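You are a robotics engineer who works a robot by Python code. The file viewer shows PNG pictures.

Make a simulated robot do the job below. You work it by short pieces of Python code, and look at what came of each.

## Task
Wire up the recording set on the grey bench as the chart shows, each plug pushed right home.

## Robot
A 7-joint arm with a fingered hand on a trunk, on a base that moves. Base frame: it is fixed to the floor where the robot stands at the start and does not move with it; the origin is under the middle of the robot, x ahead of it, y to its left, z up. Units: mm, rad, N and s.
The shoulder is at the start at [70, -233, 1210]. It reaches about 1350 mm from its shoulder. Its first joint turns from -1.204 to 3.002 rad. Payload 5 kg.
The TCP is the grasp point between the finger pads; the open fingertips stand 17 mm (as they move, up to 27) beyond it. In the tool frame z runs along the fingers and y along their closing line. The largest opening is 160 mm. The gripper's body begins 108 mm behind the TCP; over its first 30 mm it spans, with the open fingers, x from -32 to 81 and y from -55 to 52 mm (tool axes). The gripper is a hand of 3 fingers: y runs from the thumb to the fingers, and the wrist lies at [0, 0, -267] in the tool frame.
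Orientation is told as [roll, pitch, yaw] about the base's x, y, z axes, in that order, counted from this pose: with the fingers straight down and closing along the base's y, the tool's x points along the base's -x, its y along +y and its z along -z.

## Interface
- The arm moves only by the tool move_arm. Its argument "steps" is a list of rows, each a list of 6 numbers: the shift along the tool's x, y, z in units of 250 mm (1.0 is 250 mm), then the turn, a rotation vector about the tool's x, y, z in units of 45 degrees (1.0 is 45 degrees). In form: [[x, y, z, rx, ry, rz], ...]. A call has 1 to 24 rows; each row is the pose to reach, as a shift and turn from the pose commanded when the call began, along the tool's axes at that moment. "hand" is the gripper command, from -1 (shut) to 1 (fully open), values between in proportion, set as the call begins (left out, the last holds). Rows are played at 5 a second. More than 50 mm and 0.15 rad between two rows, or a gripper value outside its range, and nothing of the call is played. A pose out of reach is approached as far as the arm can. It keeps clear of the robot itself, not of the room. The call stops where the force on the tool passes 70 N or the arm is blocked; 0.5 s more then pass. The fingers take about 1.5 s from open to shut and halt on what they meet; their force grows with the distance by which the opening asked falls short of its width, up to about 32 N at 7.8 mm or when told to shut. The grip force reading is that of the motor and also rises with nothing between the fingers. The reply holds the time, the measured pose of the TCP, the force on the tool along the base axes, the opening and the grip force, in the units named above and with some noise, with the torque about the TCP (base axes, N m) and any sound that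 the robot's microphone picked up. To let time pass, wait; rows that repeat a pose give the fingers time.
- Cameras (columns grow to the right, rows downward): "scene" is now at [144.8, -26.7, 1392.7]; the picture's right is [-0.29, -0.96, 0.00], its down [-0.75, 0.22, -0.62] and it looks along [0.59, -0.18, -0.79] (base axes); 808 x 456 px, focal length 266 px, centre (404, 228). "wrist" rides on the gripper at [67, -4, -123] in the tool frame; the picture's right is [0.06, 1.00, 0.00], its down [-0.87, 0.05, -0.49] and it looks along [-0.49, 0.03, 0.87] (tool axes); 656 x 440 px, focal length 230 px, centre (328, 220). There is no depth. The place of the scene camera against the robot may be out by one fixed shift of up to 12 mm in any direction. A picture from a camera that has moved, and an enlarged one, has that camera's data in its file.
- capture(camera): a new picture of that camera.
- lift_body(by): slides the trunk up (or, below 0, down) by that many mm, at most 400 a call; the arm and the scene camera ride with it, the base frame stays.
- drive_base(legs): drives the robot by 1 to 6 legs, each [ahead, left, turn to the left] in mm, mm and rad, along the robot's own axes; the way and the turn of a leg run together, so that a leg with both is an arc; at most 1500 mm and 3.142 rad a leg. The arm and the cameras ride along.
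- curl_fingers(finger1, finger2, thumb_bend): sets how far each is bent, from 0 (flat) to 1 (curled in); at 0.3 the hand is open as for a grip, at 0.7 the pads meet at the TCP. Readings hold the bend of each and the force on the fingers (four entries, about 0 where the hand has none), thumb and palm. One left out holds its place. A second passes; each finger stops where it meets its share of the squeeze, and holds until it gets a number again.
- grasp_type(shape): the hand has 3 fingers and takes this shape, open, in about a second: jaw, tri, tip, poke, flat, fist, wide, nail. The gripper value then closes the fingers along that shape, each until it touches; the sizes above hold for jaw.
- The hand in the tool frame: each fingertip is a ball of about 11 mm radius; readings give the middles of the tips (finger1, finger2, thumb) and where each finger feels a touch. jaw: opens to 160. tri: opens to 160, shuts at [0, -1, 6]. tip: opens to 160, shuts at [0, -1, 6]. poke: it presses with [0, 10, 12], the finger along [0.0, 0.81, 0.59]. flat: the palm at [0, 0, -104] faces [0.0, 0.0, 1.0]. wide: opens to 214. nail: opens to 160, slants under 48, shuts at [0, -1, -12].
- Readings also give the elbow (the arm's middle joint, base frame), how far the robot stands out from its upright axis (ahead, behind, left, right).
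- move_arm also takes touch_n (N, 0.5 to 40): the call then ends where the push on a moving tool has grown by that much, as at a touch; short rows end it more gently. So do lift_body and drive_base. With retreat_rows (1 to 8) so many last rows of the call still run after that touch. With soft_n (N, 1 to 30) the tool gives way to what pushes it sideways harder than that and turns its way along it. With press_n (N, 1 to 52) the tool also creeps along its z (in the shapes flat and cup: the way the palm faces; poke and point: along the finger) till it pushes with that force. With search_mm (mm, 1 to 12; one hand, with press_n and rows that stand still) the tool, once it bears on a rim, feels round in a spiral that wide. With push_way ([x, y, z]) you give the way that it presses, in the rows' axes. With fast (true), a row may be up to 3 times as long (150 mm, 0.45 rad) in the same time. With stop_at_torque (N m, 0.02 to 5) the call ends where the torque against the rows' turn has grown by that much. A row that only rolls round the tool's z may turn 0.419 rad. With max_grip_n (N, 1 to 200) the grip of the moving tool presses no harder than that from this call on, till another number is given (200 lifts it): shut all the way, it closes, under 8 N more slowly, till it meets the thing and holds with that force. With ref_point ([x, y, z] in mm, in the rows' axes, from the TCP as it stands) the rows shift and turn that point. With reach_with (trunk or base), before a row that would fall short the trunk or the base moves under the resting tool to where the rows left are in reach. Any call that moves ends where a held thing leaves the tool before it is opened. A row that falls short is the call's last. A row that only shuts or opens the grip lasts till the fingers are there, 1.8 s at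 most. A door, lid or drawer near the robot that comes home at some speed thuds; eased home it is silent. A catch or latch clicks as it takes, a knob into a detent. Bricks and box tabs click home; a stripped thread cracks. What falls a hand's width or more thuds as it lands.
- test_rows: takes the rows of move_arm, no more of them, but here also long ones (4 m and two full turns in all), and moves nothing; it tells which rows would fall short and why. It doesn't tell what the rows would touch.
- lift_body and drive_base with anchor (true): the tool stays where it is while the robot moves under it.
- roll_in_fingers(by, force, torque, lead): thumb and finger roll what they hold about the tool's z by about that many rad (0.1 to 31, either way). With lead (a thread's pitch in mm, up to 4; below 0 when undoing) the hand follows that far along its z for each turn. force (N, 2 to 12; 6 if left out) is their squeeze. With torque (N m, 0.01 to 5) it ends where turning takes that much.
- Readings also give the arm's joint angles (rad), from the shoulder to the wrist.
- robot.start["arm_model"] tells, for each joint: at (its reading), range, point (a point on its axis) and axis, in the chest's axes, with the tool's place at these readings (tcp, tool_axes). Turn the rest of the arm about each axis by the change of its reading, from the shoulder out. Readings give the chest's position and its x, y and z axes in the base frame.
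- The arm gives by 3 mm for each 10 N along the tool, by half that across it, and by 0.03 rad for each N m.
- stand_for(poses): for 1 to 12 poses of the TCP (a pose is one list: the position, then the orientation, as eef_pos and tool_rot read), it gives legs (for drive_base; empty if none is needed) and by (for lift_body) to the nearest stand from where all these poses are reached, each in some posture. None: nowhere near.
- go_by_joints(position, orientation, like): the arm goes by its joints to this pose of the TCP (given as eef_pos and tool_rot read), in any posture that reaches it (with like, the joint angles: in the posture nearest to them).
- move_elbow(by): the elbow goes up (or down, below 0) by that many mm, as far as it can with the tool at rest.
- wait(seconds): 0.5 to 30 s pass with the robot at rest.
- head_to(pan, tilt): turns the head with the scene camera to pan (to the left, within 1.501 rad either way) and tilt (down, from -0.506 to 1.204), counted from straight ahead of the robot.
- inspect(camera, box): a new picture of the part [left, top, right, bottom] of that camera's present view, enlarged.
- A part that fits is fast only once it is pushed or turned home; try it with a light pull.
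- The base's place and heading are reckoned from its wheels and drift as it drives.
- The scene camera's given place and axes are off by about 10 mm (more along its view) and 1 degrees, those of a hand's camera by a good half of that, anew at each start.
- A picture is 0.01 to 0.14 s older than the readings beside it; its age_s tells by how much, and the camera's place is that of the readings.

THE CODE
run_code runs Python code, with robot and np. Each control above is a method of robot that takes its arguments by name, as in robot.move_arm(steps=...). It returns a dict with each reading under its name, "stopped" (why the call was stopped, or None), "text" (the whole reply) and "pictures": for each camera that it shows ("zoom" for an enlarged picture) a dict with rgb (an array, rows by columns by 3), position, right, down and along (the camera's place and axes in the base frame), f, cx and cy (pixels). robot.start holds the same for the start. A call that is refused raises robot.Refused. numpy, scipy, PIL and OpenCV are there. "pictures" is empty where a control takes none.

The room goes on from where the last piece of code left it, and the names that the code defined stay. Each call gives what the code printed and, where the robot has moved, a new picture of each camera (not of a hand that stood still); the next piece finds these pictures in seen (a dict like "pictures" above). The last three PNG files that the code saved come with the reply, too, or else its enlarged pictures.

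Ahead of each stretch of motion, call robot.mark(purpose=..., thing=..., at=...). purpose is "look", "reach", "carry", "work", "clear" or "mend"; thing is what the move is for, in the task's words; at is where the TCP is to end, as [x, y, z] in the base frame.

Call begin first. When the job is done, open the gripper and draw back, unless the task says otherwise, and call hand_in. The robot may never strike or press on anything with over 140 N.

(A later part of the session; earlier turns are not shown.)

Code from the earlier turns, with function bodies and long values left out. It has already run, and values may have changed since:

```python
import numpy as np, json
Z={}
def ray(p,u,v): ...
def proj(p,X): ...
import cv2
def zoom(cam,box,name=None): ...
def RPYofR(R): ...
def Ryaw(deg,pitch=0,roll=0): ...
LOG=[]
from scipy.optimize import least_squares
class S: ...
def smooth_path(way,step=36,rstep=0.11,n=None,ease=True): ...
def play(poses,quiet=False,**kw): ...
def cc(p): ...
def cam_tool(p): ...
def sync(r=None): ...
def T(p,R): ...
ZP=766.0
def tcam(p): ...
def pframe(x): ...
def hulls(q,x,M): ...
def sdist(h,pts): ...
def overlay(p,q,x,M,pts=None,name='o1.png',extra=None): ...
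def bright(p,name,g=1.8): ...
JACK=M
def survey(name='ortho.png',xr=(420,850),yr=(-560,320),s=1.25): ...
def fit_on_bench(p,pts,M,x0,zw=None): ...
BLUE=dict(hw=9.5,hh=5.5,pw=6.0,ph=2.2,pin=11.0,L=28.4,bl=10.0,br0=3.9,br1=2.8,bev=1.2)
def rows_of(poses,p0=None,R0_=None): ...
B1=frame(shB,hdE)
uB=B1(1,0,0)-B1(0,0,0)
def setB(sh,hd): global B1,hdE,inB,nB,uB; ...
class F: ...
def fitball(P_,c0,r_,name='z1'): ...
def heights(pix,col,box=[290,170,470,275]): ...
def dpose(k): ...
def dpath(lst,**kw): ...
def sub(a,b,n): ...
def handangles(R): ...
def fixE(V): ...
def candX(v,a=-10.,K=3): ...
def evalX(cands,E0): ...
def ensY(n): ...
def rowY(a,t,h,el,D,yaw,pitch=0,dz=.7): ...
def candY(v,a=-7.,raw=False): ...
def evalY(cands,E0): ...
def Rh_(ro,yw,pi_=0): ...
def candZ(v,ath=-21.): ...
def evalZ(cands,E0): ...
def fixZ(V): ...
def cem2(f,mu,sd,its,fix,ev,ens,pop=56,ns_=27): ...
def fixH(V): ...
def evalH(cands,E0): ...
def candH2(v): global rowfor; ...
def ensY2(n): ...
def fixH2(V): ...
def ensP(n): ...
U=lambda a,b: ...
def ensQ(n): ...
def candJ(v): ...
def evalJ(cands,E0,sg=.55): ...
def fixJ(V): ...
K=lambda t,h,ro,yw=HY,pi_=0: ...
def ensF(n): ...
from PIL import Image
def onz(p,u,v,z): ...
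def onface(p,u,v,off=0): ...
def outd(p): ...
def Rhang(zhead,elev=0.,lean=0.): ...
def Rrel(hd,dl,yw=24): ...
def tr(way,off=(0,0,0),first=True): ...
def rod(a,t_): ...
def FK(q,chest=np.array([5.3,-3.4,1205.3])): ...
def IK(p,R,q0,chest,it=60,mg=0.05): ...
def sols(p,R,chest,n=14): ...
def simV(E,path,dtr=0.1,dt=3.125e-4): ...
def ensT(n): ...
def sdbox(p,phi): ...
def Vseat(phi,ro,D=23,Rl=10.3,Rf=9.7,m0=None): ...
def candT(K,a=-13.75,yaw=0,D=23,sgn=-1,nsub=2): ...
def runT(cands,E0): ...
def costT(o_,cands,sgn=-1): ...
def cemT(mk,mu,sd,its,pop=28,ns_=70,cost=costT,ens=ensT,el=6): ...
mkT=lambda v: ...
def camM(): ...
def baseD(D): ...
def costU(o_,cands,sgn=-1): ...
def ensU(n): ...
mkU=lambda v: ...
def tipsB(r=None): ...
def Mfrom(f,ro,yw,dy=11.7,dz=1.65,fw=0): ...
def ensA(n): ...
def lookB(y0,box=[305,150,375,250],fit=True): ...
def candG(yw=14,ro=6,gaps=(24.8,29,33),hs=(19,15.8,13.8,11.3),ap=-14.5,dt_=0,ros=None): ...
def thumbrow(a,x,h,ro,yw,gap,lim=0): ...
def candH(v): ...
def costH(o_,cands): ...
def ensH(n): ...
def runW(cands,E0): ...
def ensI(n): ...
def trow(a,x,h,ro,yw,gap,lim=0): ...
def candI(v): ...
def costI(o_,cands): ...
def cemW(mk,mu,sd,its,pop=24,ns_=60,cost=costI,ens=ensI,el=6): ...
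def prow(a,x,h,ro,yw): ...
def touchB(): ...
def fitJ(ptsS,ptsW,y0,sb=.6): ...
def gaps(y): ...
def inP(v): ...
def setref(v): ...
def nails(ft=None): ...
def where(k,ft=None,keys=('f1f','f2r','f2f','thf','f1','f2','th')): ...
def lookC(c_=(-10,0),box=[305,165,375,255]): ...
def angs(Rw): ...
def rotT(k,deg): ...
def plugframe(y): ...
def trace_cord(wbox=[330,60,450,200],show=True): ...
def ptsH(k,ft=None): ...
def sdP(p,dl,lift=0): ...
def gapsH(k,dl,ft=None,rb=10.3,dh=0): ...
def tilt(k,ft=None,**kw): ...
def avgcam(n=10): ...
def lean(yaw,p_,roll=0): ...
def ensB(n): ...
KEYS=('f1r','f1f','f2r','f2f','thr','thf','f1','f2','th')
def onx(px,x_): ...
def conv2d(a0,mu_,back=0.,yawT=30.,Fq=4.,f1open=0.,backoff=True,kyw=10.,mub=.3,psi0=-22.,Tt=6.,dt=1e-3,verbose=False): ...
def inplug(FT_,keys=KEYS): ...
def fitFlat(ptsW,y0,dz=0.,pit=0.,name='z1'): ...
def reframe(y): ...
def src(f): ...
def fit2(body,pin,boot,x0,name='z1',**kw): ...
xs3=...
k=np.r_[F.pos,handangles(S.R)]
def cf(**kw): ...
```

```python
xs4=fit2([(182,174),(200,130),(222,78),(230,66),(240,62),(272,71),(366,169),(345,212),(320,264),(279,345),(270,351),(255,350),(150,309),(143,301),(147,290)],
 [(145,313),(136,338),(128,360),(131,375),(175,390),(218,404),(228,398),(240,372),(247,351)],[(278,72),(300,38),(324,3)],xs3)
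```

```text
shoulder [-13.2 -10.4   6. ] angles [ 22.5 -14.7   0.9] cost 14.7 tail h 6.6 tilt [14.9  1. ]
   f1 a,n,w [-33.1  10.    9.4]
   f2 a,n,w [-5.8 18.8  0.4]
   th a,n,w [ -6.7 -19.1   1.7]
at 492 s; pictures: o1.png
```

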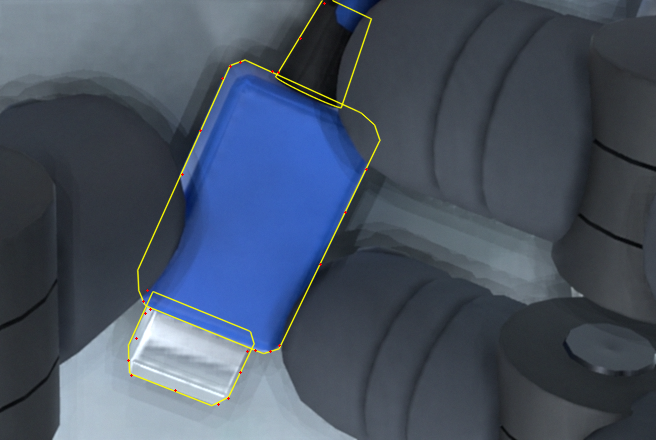

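```python
r=cf(finger1=0.735)
r=cf(finger1=0.735)
sync();zoom('wrist',[312,172,368,250],'z1');bright(Z['z1'],'z1.png',1.8);print(r['shape'])
```

```text
[[15.9, 9.4, 3.9], [-15.1, 9.1, 6.8], [0.4, -25.5, 6.3]] [0.71, 0.71, 0.65] [1.3, 1.2, 0.1, 0.0, 2.0, 0.1] [[8.1, 6.9, 8.9], [-12.7, 0.2, 5.3], [-3.5, -14.8, 6.7]] None [0.1, 0.1, 0.5]
[[15.0, 5.8, 1.8], [-14.9, 8.1, 4.8], [0.4, -25.5, 6.3]] [0.73, 0.71, 0.65] [1.7, 1.6, 0.1, 0.0, 2.7, 0.1] [[9.9, 2.5, 10.7], [-11.5, -0.3, 4.8], [-2.8, -14.8, 5.4]] None [-0.2, -0.4, 0.9]
fingers
at 494 s; pictures: scene, wrist, z1.png
```

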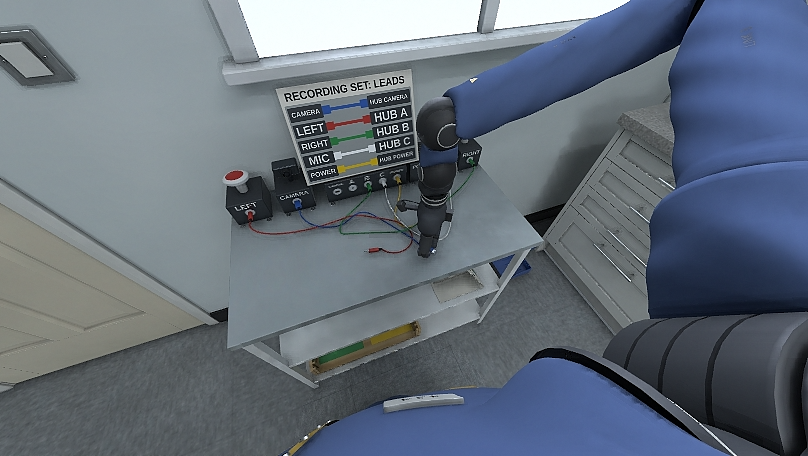

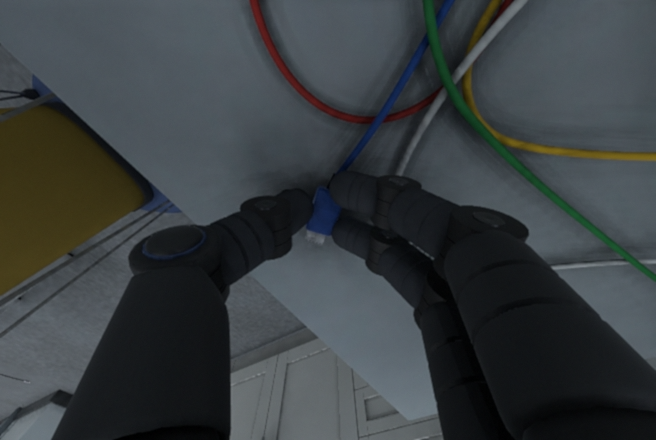

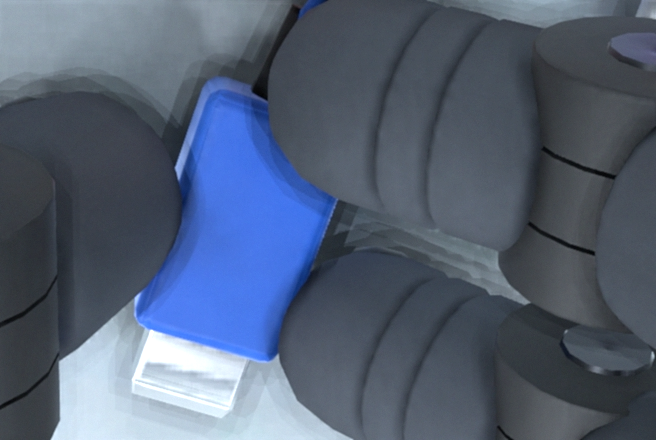

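```python
xs5=fit2([(177,160),(190,122),(202,86),(208,79),(218,77),(248,84),(335,200),(322,235),(311,265),(276,355),(268,361),(252,360),(144,327),(136,319),(138,300)],
 [(144,333),(138,355),(132,376),(134,394),(180,406),(224,416),(233,409),(238,388),(246,362)],[(253,85),(270,50),(292,8)],xs4)
c_,u,n,w=pframe(xs5)
for t_ in S.last['touch']: print(np.round([(np.array(t_)-c_)@v for v in (u,n,w)],1))
```

```text
shoulder [-15.8 -10.6   6.9] angles [ 16.6 -13.9   1. ] cost 13.2 tail h 6.1 tilt [14.1  1.1]
   f1 a,n,w [-31.9   7.1  13.1]
   f2 a,n,w [-5.5 17.7  3.2]
   th a,n,w [-10.8 -18.9   3.6]
[-28.4   5.3   3.1]
[-6.3  8.7  3.6]
[-10.5  -7.7   4.3]
at 494 s; pictures: o1.png
```

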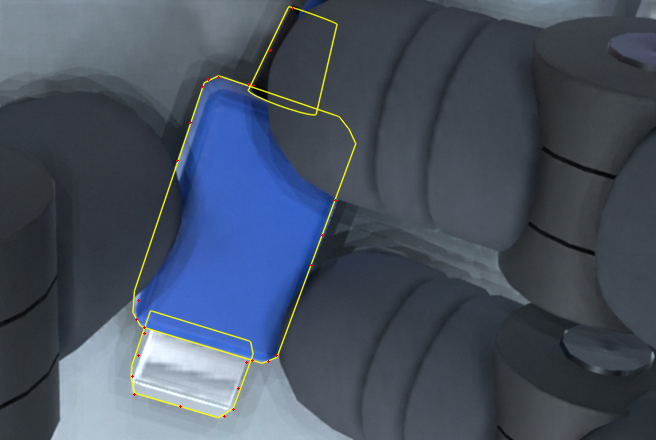

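```python
robot.mark(purpose='carry',thing='blue lead plug',at=[573.,-73.,790.])
k=np.r_[F.pos,handangles(S.R)];k[2]+=1.2
r=dpath([tuple(k)],max_grip_n=13)
r=cf(finger2=0.745,thumb_bend=0.685)
r=cf(finger1=0.682)
sync();zoom('wrist',[312,172,368,250],'z1');bright(Z['z1'],'z1.png',1.8)
survey(xr=(450,830),yr=(-320,200),s=2.0)
```

```text
None [2.7, 1.4, 0.0, 0.0, 2.7, 0.0] [[10.4, 0.8, 13.0], [-13.1, -0.1, 5.2], [-2.6, -15.1, 6.0]] tips [[14.4, 4.3, 2.8], [-15.5, 7.2, 5.9], [0.4, -25.5, 6.3]] w 17.8 F [0.5, -1.1, 0.8] meas-cmd [ 1.1  1.5 -1. ]
[[15.2, 6.8, 3.3], [-14.4, 9.8, 5.9], [-0.2, -21.4, 6.1]] [0.72, 0.7, 0.67] [4.5, 7.5, 0.0, 0.0, 11.4, 0.0] [[10.2, 3.2, 15.2], [-13.2, 1.9, 4.3], [-3.7, -13.2, 6.8]] None [0.2, -0.3, 2.0]
[[15.4, 14.6, 5.3], [-14.4, 13.1, 5.4], [0.2, -18.5, 4.9]] [0.68, 0.69, 0.67] [0.1, 11.7, 0.0, 0.0, 12.2, 0.0] [None, [-11.6, 4.3, 6.4], [-2.2, -9.9, 5.6]] None [-0.9, 0.0, 3.0]
at 496 s; pictures: scene, wrist, z1.png, ortho.png
```

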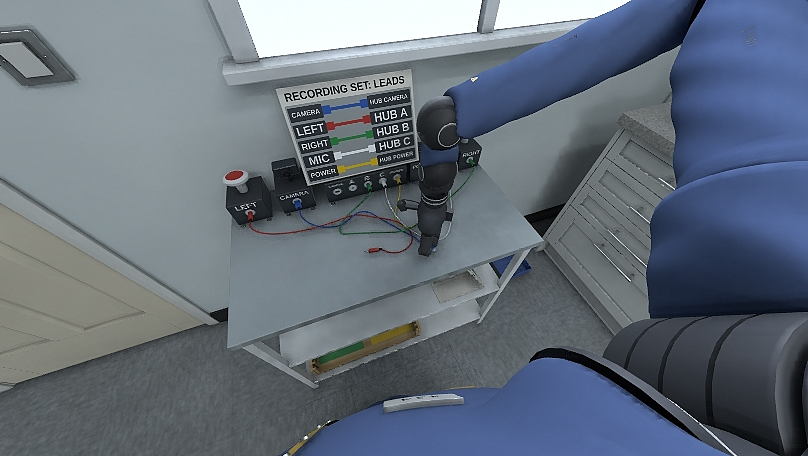

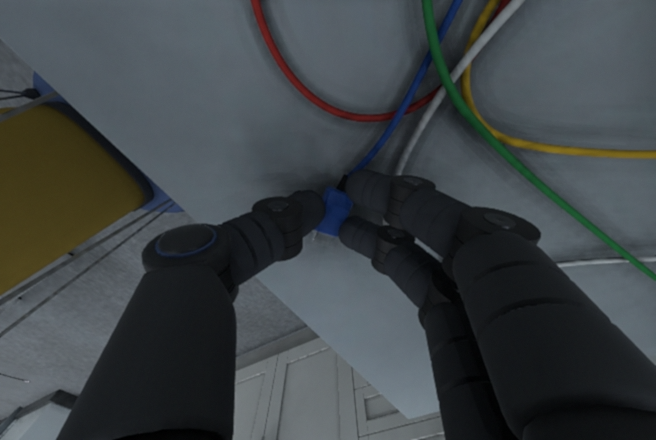

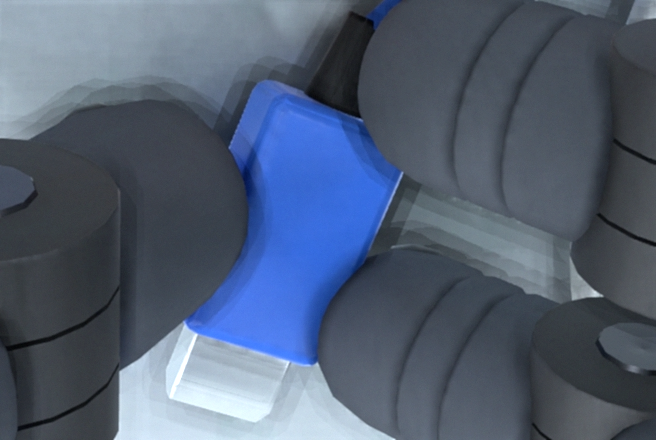

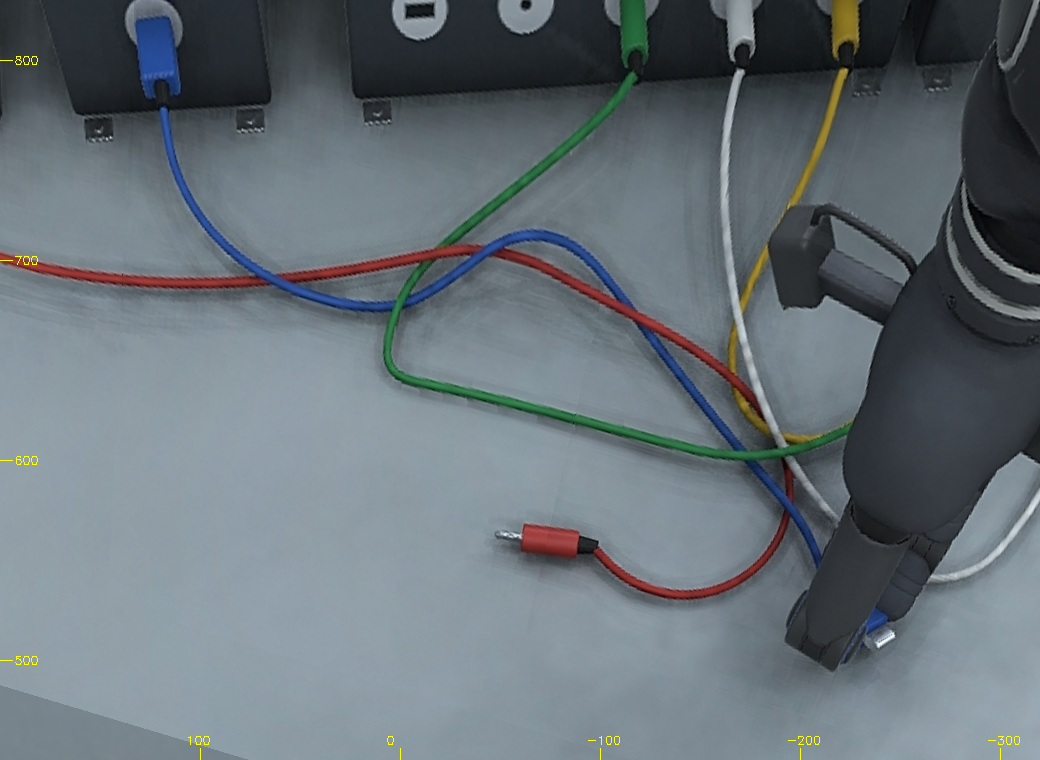

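```python
xs6=fit2([(230,146),(243,115),(256,86),(262,81),(274,80),(300,89),(402,175),(386,212),(368,254),(316,361),(308,365),(296,364),(195,334),(186,325),(189,318)],
 [(183,330),(175,355),(167,378),(168,398),(215,411),(262,422),(271,414),(281,388),(290,366)],[(306,87),(330,48),(351,13)],xs5)
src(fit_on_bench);print(JACK)
sc=cc(robot.capture(camera='scene')['pictures']['scene']);c=proj(sc,np.array([558,-73,767.]));zoom('scene',[c[0]-14,c[1]-8,c[0]+14,c[1]+8],'zs');bright(Z['zs'],'zs.png',1.1)
```

```text
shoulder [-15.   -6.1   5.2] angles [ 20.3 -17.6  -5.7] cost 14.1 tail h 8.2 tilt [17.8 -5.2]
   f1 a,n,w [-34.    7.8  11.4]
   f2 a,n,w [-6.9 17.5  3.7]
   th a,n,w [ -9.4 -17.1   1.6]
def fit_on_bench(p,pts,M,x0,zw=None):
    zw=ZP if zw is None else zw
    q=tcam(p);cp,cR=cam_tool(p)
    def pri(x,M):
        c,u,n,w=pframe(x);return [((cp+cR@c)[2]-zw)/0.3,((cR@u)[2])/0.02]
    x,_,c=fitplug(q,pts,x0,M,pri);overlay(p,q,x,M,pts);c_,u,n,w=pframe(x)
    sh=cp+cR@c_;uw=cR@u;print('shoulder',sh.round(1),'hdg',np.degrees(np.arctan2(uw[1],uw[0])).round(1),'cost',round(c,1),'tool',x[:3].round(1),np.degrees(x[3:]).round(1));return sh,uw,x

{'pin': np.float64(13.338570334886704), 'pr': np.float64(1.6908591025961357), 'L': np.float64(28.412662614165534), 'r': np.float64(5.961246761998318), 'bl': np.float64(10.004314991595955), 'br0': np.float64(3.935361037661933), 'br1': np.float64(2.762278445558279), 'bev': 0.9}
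at 496 s; pictures: o1.png, zs.png
```

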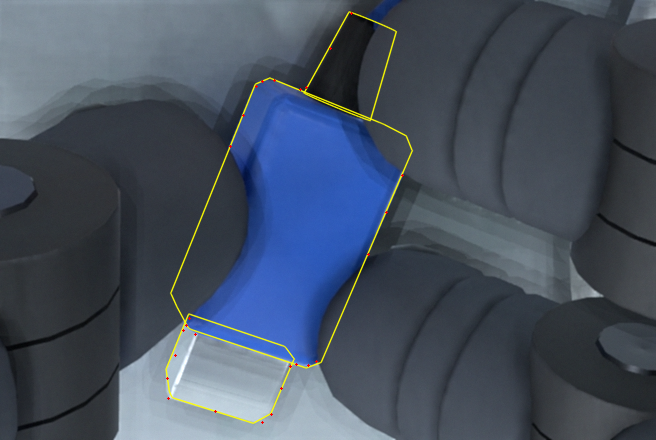

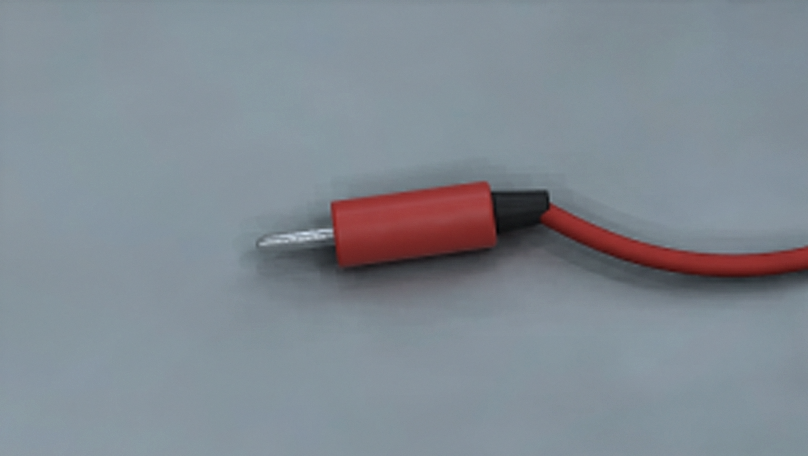

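```python
q=cc(Z['zs'])
def at_h(q,e,h):
    o_,d_=ray(q,*e);return o_+d_*(760+h-o_[2])/d_[2]
rs,rt=at_h(q,(336,234),6),at_h(q,(492,214),6);print(rs.round(1),rt.round(1),np.linalg.norm(rs-rt).round(1),np.degrees(np.arctan2(*(rs-rt)[[1,0]])).round(1))
print(S.p.round(1),np.degrees(RPYofR(S.R)).round(1),S.dp.round(1),ZP,S.last['joint angles'],S.last['wrist_force'])
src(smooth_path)
heights([(430,30),(450,100),(490,140),(560,195),(400,110),(380,140),(440,45)],'ggggbbb')
```

```text
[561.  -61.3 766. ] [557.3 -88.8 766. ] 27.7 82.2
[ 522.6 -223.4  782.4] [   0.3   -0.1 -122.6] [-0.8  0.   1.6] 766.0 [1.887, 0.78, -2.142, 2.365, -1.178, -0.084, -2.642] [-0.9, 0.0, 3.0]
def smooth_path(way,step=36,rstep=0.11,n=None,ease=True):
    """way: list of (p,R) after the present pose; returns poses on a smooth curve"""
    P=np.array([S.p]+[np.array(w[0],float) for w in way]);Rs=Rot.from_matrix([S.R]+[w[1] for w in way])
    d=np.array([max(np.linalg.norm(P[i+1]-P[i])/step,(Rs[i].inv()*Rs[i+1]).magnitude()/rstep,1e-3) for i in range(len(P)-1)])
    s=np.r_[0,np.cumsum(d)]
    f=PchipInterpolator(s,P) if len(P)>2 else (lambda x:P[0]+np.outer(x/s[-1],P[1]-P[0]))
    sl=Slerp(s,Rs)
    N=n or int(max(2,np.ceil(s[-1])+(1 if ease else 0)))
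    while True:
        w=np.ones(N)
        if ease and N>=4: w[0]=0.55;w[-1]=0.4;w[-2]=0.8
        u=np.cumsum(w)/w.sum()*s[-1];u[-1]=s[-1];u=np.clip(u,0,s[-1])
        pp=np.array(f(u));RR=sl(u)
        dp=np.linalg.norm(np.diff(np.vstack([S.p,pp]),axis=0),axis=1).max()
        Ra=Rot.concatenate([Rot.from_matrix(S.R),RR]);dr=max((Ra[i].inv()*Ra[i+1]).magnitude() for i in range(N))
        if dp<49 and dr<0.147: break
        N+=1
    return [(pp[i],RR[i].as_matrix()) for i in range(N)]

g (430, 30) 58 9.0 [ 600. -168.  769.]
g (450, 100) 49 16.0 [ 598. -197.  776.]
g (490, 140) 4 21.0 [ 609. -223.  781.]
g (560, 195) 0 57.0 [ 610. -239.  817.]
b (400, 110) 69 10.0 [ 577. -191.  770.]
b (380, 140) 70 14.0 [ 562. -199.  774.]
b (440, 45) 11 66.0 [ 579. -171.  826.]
at 496 s; pictures: zs.png
```

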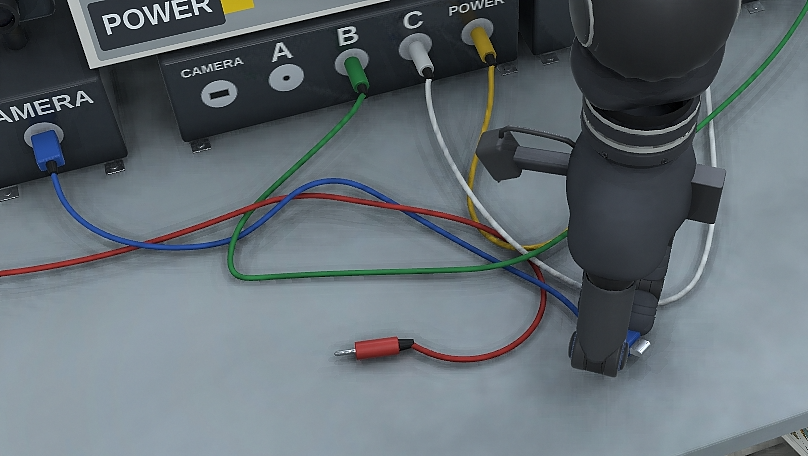

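```python
ur=(rs-rt)/np.linalg.norm(rs-rt);hdr=np.degrees(np.arctan2(ur[1],ur[0]))
tailT=np.array([10.3,3.3,0]);Rg=Ryaw(hdr+20.5);pg=rt+4*ur-Rg@tailT;pg[2]=796
S.dp=np.array([-.8,-.2,1.6]);S.dR=np.eye(3);pe,Re=T(pg,Rg);print(pe.round(1))
robot.mark(purpose='carry',thing='blue lead plug',at=[float(v) for v in pe])
way=[([S.p[0]-1,S.p[1]+6,793],Ryaw(234)),([518,-175,801],Ryaw(208)),([527,-126,803],Ryaw(166)),([547,-88,802],Ryaw(124)),(pe,Re)]
rows=smooth_path(way,36,.125);print(len(rows))
r=play(rows)
print(sync(),S.dp.round(1));zoom('wrist',[306,165,376,262],'z1');bright(Z['z1'],'z1.png',1.8)
sc=cc(robot.capture(camera='scene')['pictures']['scene']);c=proj(sc,np.array([558,-73,772.]));zoom('scene',[c[0]-18,c[1]-12,c[0]+18,c[1]+8],'zs');bright(Z['zs'],'zs.png',1.2)
```

```text
[558.  -74.2 797.6]
20
stopped: None
t=500.7; eef_pos=[558.6, -73.4, 797.1]; tool_rot=[-0.001, 0.004, 1.799]; wrist_force=[0.4, -0.3, -0.2]; ft_torque=[0.05, -0.01, 0.04]; width=21.0; gripper_force=10.9; finger forces=[0.0, 11.0, 0.1, 0.0, 11.1, 0.0]; fingertips=[[14.8, 15.9, 7.3], [-14.9, 14.1, 6.7], [-0.5, -17.0, 3.8]]; joint angles=[1.81, 0.49, -1.977, 2.238, -1.22, -0.016, -0.096]; elbow=[572.4, -467.7, 1306.8]
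cmd [558.  -74.2 797.6] [  0.     0.   102.68] meas-cmd [ 0.6  0.8 -0.5] [-0.21 -0.11  0.39]
EXTRA ['touch: [-, [-13.3, 7.8, 7.9], [-4.1, -7.9, 6.7]]', "joints allow a turn about the tool's z of: [3.142, -2.967]"]
(array([559.1, -73.1, 795.1]), array([ -0.16,   0.05, 102.91])) [-1.1 -1.2  2.5]
at 501 s; pictures: scene, wrist, z1.png, zs.png
```

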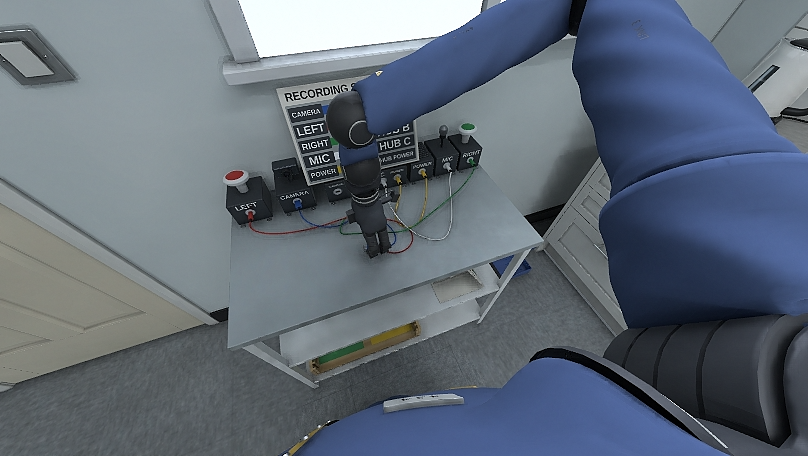

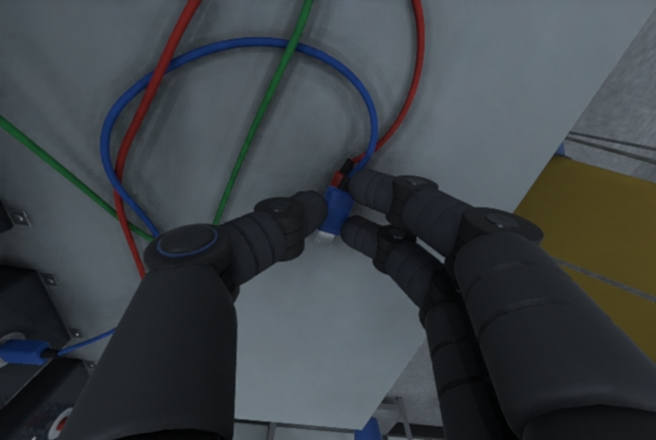

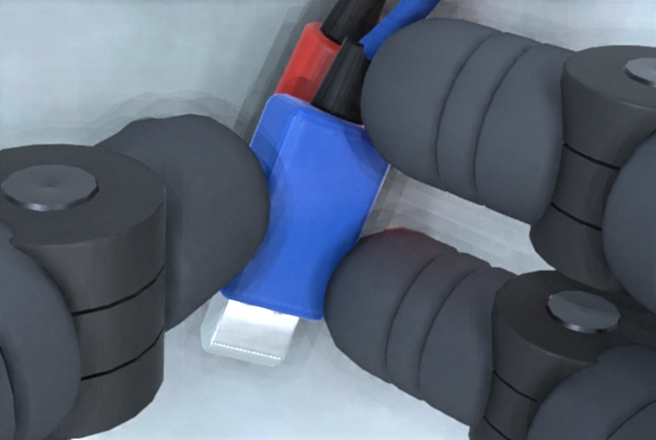

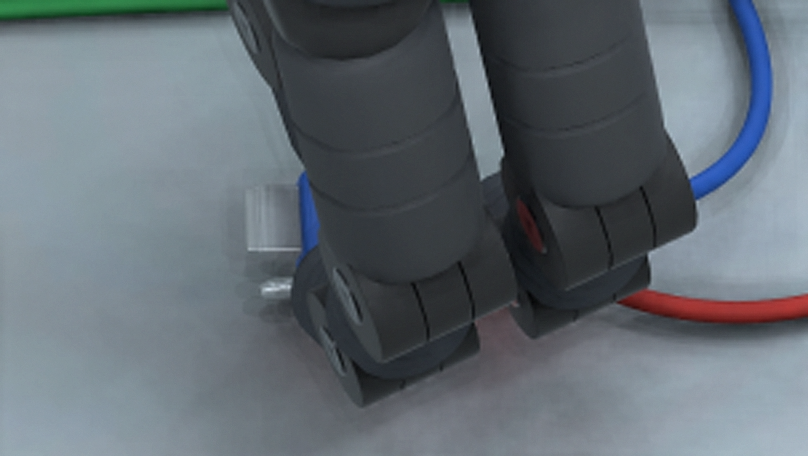

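```python
xs7=fit2([(250,143),(260,120),(270,99),(276,94),(286,94),(308,101),(389,165),(375,200),(360,235),(323,316),(317,320),(305,319),(232,301),(223,294)],
 [(222,303),(212,321),(201,333),(203,348),(240,359),(276,367),(284,360),(291,340),(299,319)],[(314,98),(330,68),(344,41)],xs6)
cp,cR=cam_tool(Z['z1']);ut=cR.T@ur;x0=np.r_[cR.T@(rs-cp),np.arctan2(-ut[1],-ut[0]),0]
shr,urw,xr=fit_on_bench(Z['z1'],dict(body=np.array([(277,90),(290,60),(303,31),(309,24),(319,23)],float),boot=np.array([(323,27),(330,13),(338,1)],float)),JACK,x0)
c_,u,n,w=pframe(xs7);cr_,ur_,_,_=pframe(xr)
print('blue tail',(c_-27.5*u).round(1),'red tail',(cr_-28.4*ur_).round(1),'by scene',(cR.T@(rt-cp)).round(1),np.degrees(x0[3]).round(1))
```

```text
shoulder [-14.   -5.1   3.7] angles [ 19.9 -19.7 -32.5] cost 20.2 tail h 23.0 tilt [ 19.7 -30.5]
   f1 a,n,w [-33.4   4.   12.2]
   f2 a,n,w [-6.3 15.9  9.1]
   th a,n,w [ -8.1 -14.9  -6.1]
shoulder [560.9 -61.  766. ] hdg 82.7 cost 1.3 tool [-11.4  -4.4  29.1] [20.2  0.1]
blue tail [10.4  3.8 13. ] red tail [15.3  5.4 29.1] by scene [14.9  5.3 29.1] 20.7
at 501 s; pictures: o1.png
```

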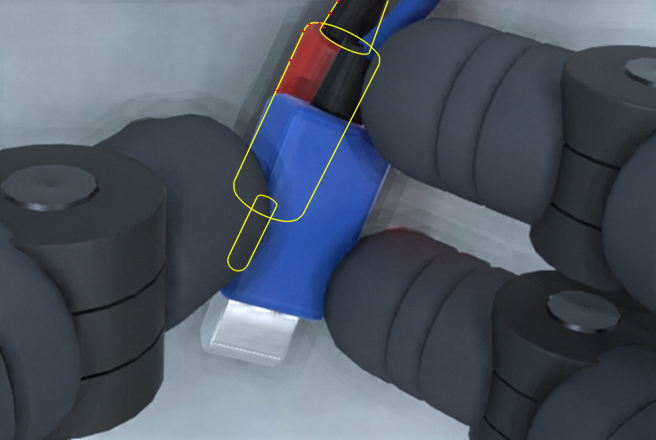

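```python
zoom('wrist',[312,172,368,250],'z1');bright(Z['z1'],'z1.png',1.9)
sc=cc(robot.capture(camera='scene')['pictures']['scene']);c=proj(sc,np.array([561,-55,790.]));zoom('scene',[c[0]-7,c[1]-5,c[0]+7,c[1]+4],'zs');bright(Z['zs'],'zs.png',1.4)
for k in range(2):
    r_=robot.capture(camera='wrist');print({k:r_.get(k) for k in ('fingertips','touch','finger forces')})
```

```text
{'fingertips': None, 'touch': None, 'finger forces': None}
{'fingertips': None, 'touch': None, 'finger forces': None}
at 501 s; pictures: z1.png, zs.png
```

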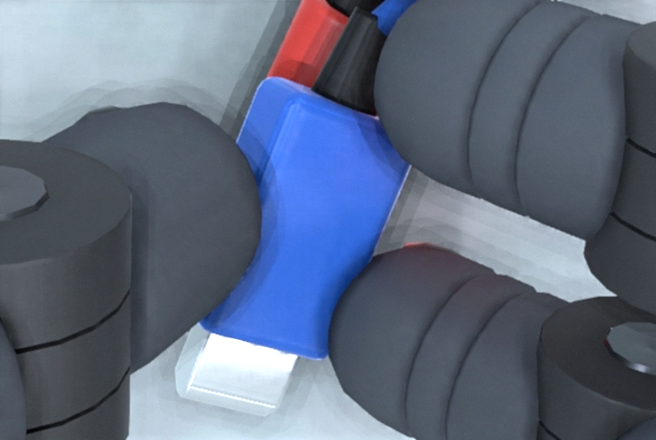

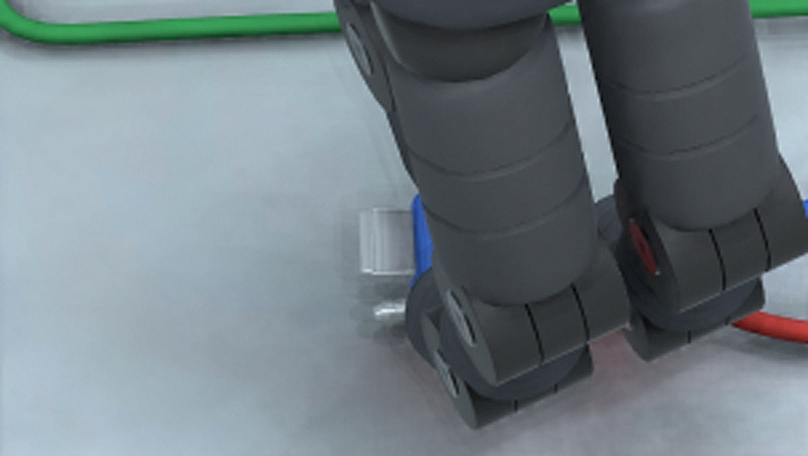

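```python
xs7=fit2([(237,141),(247,113),(259,84),(266,77),(277,77),(306,86),(410,166),(393,206),(374,254),(328,353),(322,358),(308,358),(212,333),(201,324)],
 [(198,327),(188,346),(177,363),(176,380),(180,398),(222,408),(268,416),(278,410),(288,385),(298,358)],[(313,84),(332,47),(352,10)],xs7)
def wire(x,name='z1',out='o2.png'):
    p_=Z[name];q=tcam(p_);c_,u,n,w=pframe(x);im=np.clip(p_['rgb']*1.8,0,255).astype(np.uint8).copy()
    hw,hh,b=BLUE['hw'],BLUE['hh'],1.2
    for sn,sw in [(-hw,hh-b),(-hw+b,hh),(hw-b,hh),(hw,hh-b),(-hw,-hh+b)]:
        a,bb=proj(q,c_+n*sn+w*sw-u*b),proj(q,c_+n*sn+w*sw-u*(27.5-b));cv2.line(im,tuple(int(v) for v in a),tuple(int(v) for v in bb),(255,255,0),1)
    for sn,sw in [(-BLUE['pw'],BLUE['ph']),(BLUE['pw'],BLUE['ph']),(-BLUE['pw'],-BLUE['ph'])]:
        a,bb=proj(q,c_+n*sn+w*sw),proj(q,c_+n*sn+w*sw+u*8.8);cv2.line(im,tuple(int(v) for v in a),tuple(int(v) for v in bb),(255,0,0),1)
    Image.fromarray(im).save(out)
wire(xs7)
c_,u,n,w=pframe(xs7)
for t_ in S.last['touch'][1:]: print(np.round([(np.array(t_)-c_)@v for v in (u,n,w)],1))
print(fitball([(330,340),(333,308),(345,283),(366,260),(338,377),(360,405)],(-15,14,6),10.3),fitball([(261,215),(256,178),(243,148),(215,120),(180,105),(255,255),(238,284),(212,312)],(0,-17,4.5),11.2))
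```

```text
shoulder [-14.3  -5.1   4.4] angles [ 19.9 -20.1 -27. ] cost 11.0 tail h 22.2 tilt [ 20.1 -25.4]
   f1 a,n,w [-33.4   4.7  12.6]
   f2 a,n,w [-6.4 16.4  8.2]
   th a,n,w [ -8.2 -15.7  -4. ]
[-6.2 11.2  4.1]
[-8.9 -5.8 -2.1]
(array([-15. ,  14.1,   7.1]), np.float64(0.09)) (array([  0. , -15.6,   5. ]), np.float64(0.43))
at 501 s; pictures: o1.png, o2.png
```

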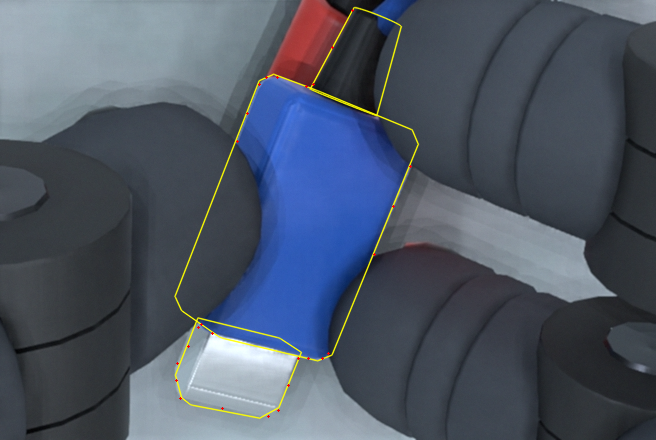

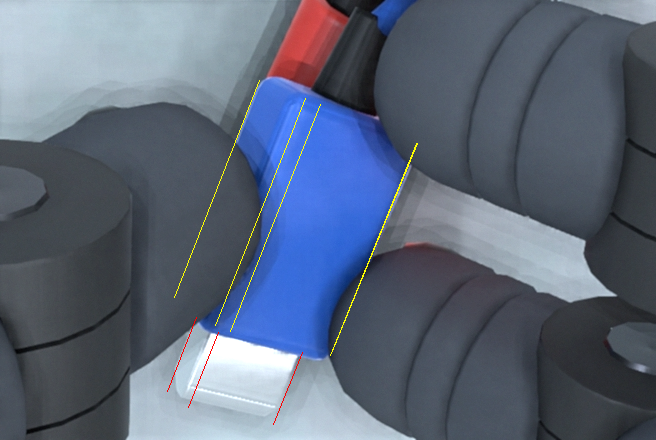

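```python
setB(shr,82.5);cur=setref((-7.85,-2.8,6.9));print(cur.round(1))
ang=lean(20.4,-17);print(ang.round(1))
k1=(-6,-3.4,22.5,*ang);k2=(-6,-3.4,16.3,*ang)
print(where(k2,None,KEYS))
way=sub(cur,k1,4)+sub(k1,k2,5)
tr=robot.test_rows(steps=rows_of([dpose(k) for k in way]));print(tr['text'][:300])
```

```text
[-3.9  0.3 29.1  0.  20.2  0. ]
[ 6.2 19.5 18.1]
f1r[-41.3   1.8  14.2] f1f[-29.4   6.4  10.6] f2r[-13.9  10.4   6.5] f2f[-2.1 15.   2.9] thr[-16.3 -23.6   9.2] thf[ -3.8 -18.7   5.4] f1[-32.7   6.2  24. ] f2[-5.3 14.9 16.3] th[ -6.9 -19.3  19.8]
every row is in reach
fingertips at the last pose, as now bent (base frame): [[550.0, -93.0, 785.0], [545.0, -65.0, 776.0], [579.0, -71.0, 780.0]]
at 501 s; pictures: scene, wrist
```

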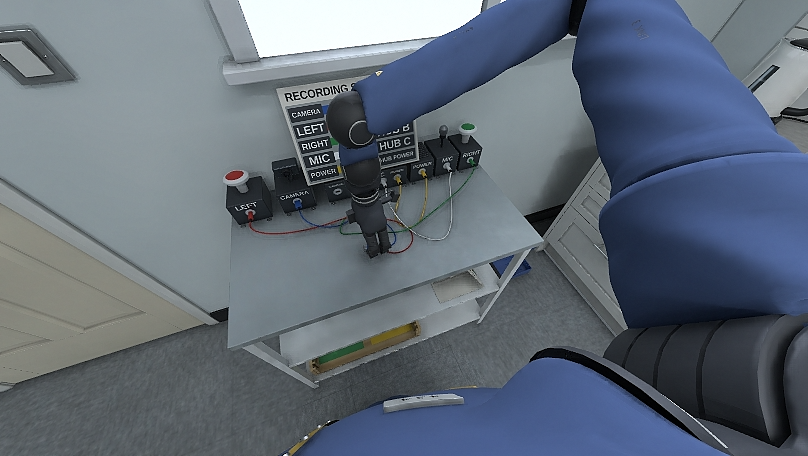

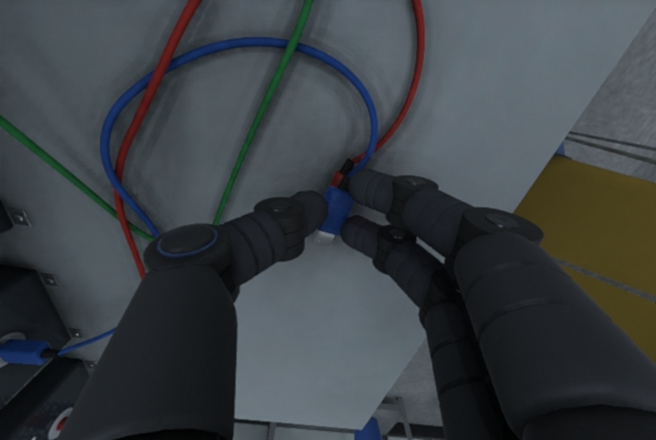

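```python
robot.mark(purpose='work',thing='blue lead plug',at=[float(v) for v in dpose(k2)[0]])
r=dpath(sub(cur,k1,5))
lookC((-8,0),[312,172,368,250])
```

```text
None [0.1, 11.1, 0.0, 0.0, 10.9, 0.0] [None, [-12.8, 7.2, 9.0], [-3.6, -8.0, 7.0]] tips [[14.8, 15.9, 7.3], [-14.9, 14.1, 6.7], [-0.5, -17.0, 3.8]] w 21.3 F [0.9, 0.2, -0.7] meas-cmd [ 0.6  1.7 -0.4]
ref [-5.8 -4.3 23.9] cmd [-6.  -3.4 22.5] [ 6.  19.9 17.8]
{'f1r': [-41.1, 0.7, 21.7], 'f1f': [-29.2, 5.3, 18.1], 'f2r': [-13.7, 9.5, 14.1], 'f2f': [-1.9, 14.2, 10.5], 'thr': [-15.9, -24.5, 16.8], 'thf': [-3.4, -19.6, 13.0], 'f1': [-32.5, 5.2, 31.5], 'f2': [-5.1, 14.0, 23.9], 'th': [-6.6, -20.2, 27.5]}
  touch f2 [-5.3  6.8 20.7]
  touch th [ -7.8 -10.7  23.6]
at 503 s; pictures: scene, wrist, z1.png, zs.png
```

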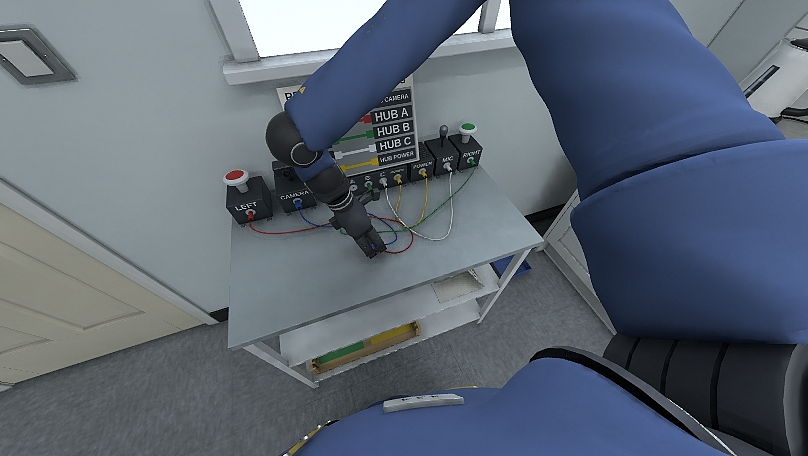

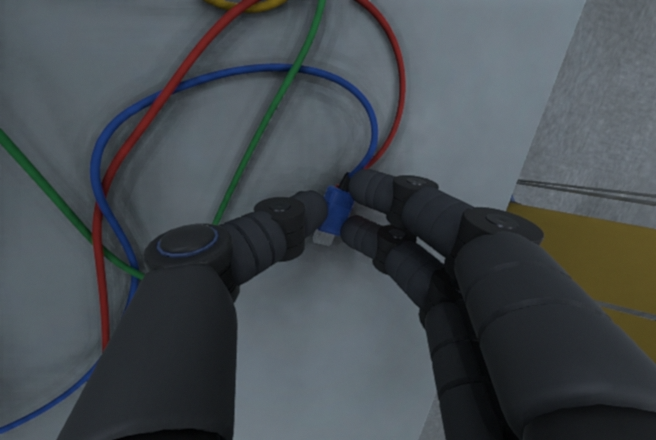

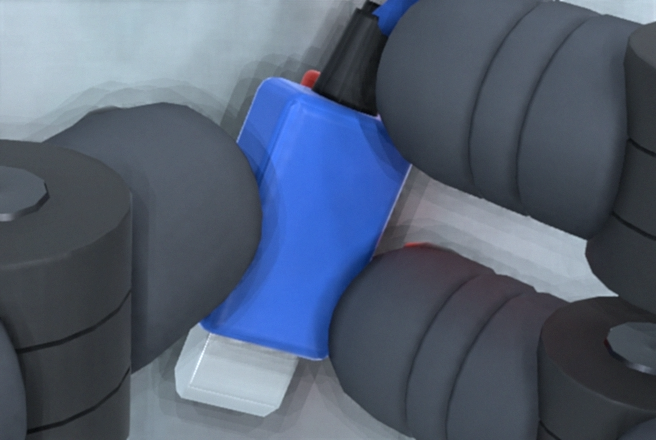

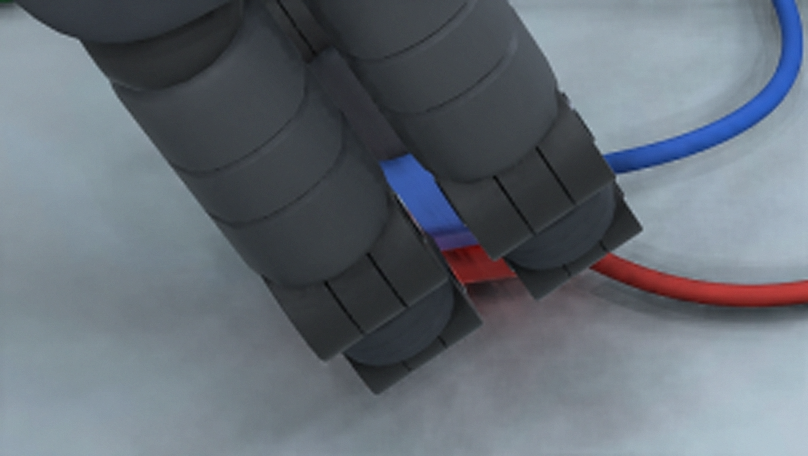

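```python
p_=Z['z1'];cp,cR=cam_tool(p_);q=tcam(p_)
def xred(da,dt):
    ut=cR.T@uB;return np.r_[cR.T@(B1(da,-dt,6)-cp),np.arctan2(-ut[1],-ut[0]),np.arcsin(ut[2])]
pts=dict(body=np.array([(302,83),(304,75),(309,70),(318,70)],float))
s=least_squares(lambda d:sdist(hulls(q,xred(*(d-100)),JACK)['body'],pts['body']),np.full(2,100.),diff_step=5e-4);print('red offset a,t',(s.x-100).round(2),s.cost)
overlay(p_,q,xred(*(s.x-100)),JACK,pts)
c_,u,n,w=pframe(np.r_[xs7[:5],np.radians(-22)])
for nm,v in dict(centre=c_-7.3*u,low=c_-7.3*u+7.15*n-5.5*w,lowtail=c_-26.3*u+7.15*n-5.5*w,lowfront=c_-1.2*u+7.15*n-5.5*w).items(): print(nm,inP(v).round(1))
```

```text
red offset a,t [ 0.7 -0.8] 0.41384599569813124
centre [-5.8 -4.3 24. ]
low [-5.4  0.3 16.2]
lowtail [-24.4   0.   15.1]
lowfront [ 0.7  0.4 16.5]
at 503 s; pictures: o1.png
```

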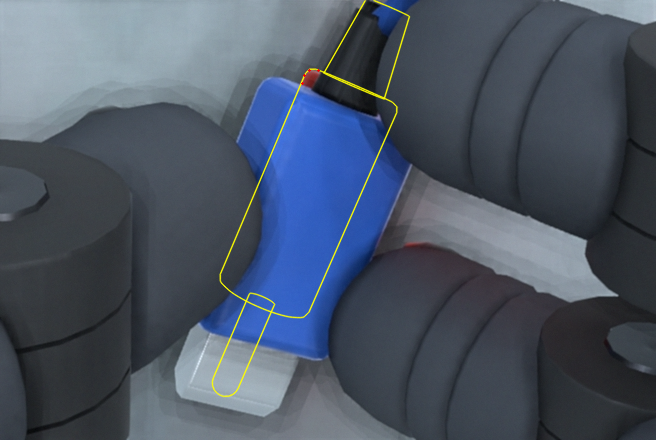

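```python
cur=setref(F.ref);k=cur.copy();k[2]-=3;k3=cur.copy();k3[2]-=8.2;k3[0]-=1.5
r=dpath(sub(cur,k,2)+sub(k,k3,5),touch_n=12)
lookC((-8,0),[312,172,368,250])
```

```text
stopped in row 7: the force on the tool changed by as much as was asked; the commanded pose now lies on the row's line, as far along as the tool got [2.6, 9.1, 0.0, 0.1, 11.1, 0.0] [[10.6, 8.8, 12.3], [-12.6, 7.8, 5.7], [-2.5, -6.7, 5.2]] tips [[15.1, 12.6, 4.8], [-14.8, 15.3, 7.0], [0.5, -16.4, 4.2]] w 17.8 F [-0.9, 1.1, 3.1] meas-cmd [0. 0. 0.]
ref [-6.  -2.5 20.9] cmd [-7.2 -4.2 15.3] [ 6.1 20.  18. ]
{'f1r': [-39.8, -0.8, 20.8], 'f1f': [-28.0, 3.9, 17.3], 'f2r': [-14.6, 12.3, 10.9], 'f2f': [-2.8, 17.0, 7.3], 'thr': [-17.4, -22.6, 13.7], 'thf': [-4.9, -17.6, 9.9], 'f1': [-31.2, 3.7, 30.7], 'f2': [-6.0, 16.9, 20.7], 'th': [-8.1, -18.2, 24.4]}
  touch f1 [-28.1   1.7  21. ]
  touch f2 [-5.1  9.1 20.9]
  touch th [-9.  -8.1 22.7]
at 507 s; pictures: scene, wrist, z1.png, zs.png
```

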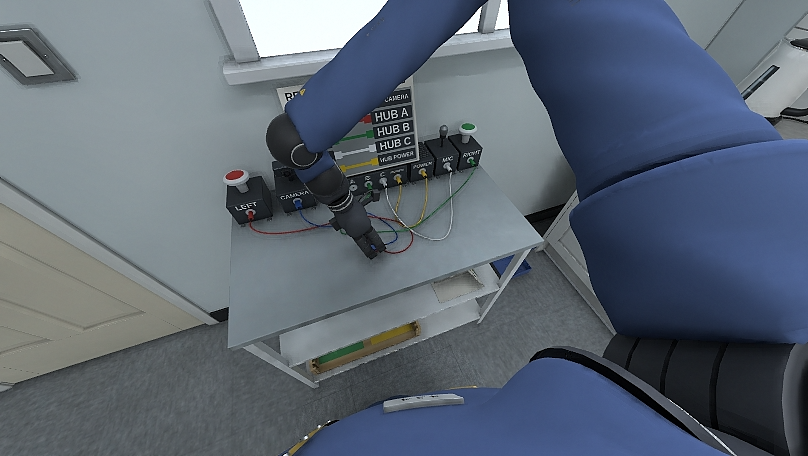

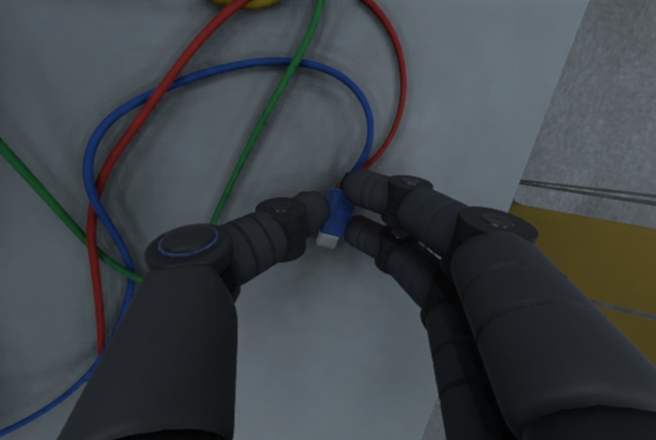

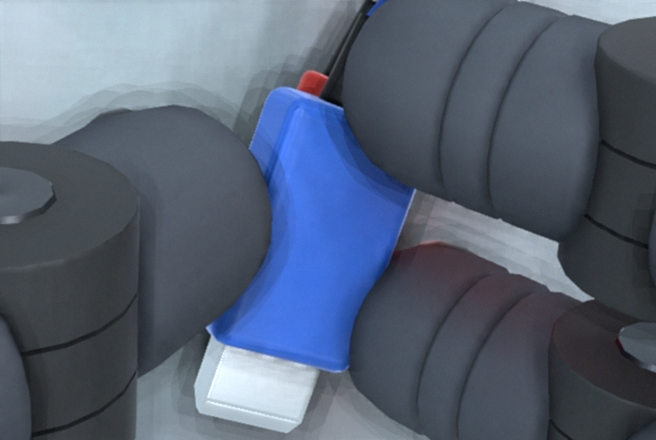

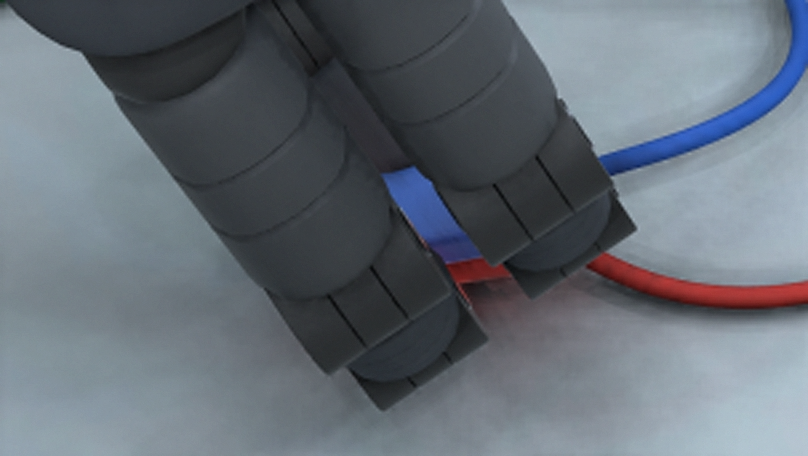

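```python
xs8=fit2([(250,148),(260,120),(270,94),(277,88),(288,87),(320,97),(413,192),(402,225),(390,262),(350,366),(345,372),(332,372),(217,340),(208,328)],
 [(210,338),(202,360),(195,382),(195,402),(199,413),(240,425),(286,435),(301,422),(310,398),(318,373)],[(325,92),(342,52),(362,12)],np.r_[xs7[:5],np.radians(-12)])
wire(xs8)
c_,u,n,w=pframe(xs8)
for t_ in S.last['touch']: print(np.round([(np.array(t_)-c_)@v for v in (u,n,w)],1))
print(S.last['text'])
```

```text
shoulder [-14.7  -3.3   2.7] angles [ 17.9 -20.9  -4. ] cost 8.4 tail h 21.1 tilt [ 4.  -3.3]
   f1 a,n,w [-31.8   5.3  10.3]
   f2 a,n,w [-6.7 17.8 -0.8]
   th a,n,w [-10.3 -17.3   1.1]
[-29.4   3.7   1.2]
[-6.1  9.9 -0.2]
[-10.7  -7.1   0.9]
t: 505.6
eef_pos: [562.9, -74.2, 789.2]
tool_rot: [0.103, 0.277, 1.817]
wrist_force: [-0.9, 1.1, 3.1]
ft_torque: [-0.05, 0.03, 0.02]
width: 17.8
gripper_force: 11.4
shape: fingers
bend: [0.69, 0.67, 0.67]
finger forces: [2.6, 9.1, 0.0, 0.1, 11.1, 0.0]
fingertips: [[15.1, 12.6, 4.8], [-14.8, 15.3, 7.0], [0.5, -16.4, 4.2]]
touch: [[10.6, 8.8, 12.3], [-12.6, 7.8, 5.7], [-2.5, -6.7, 5.2]]
joint angles: [1.916, 0.216, -2.142, 2.129, -1.265, 0.145, -0.002]
elbow: [600.0, -323.5, 1373.0]
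joints allow a turn about the tool's z of: [2.967, -2.967]
trunk travel left (down, up): [-592.0, 348.0]
robot x, y, heading: [-0.4, 1.5, -0.003]
stands out: [685.0, 280.0, 280.0, 420.0]
chest position: [4.5, -2.7, 1202.0]
chest axes: [[1.0, 0.0, -0.0044], [0.0, 1.0, 0.0022], [0.0044, -0.0022, 1.0]]
head pan, tilt: [-0.29, 0.899]
stopped in row 7: the force on the tool changed by as much as was asked; the commanded pose now lies on the row's line, as far along as the tool got
at 507 s; pictures: o1.png, o2.png
```

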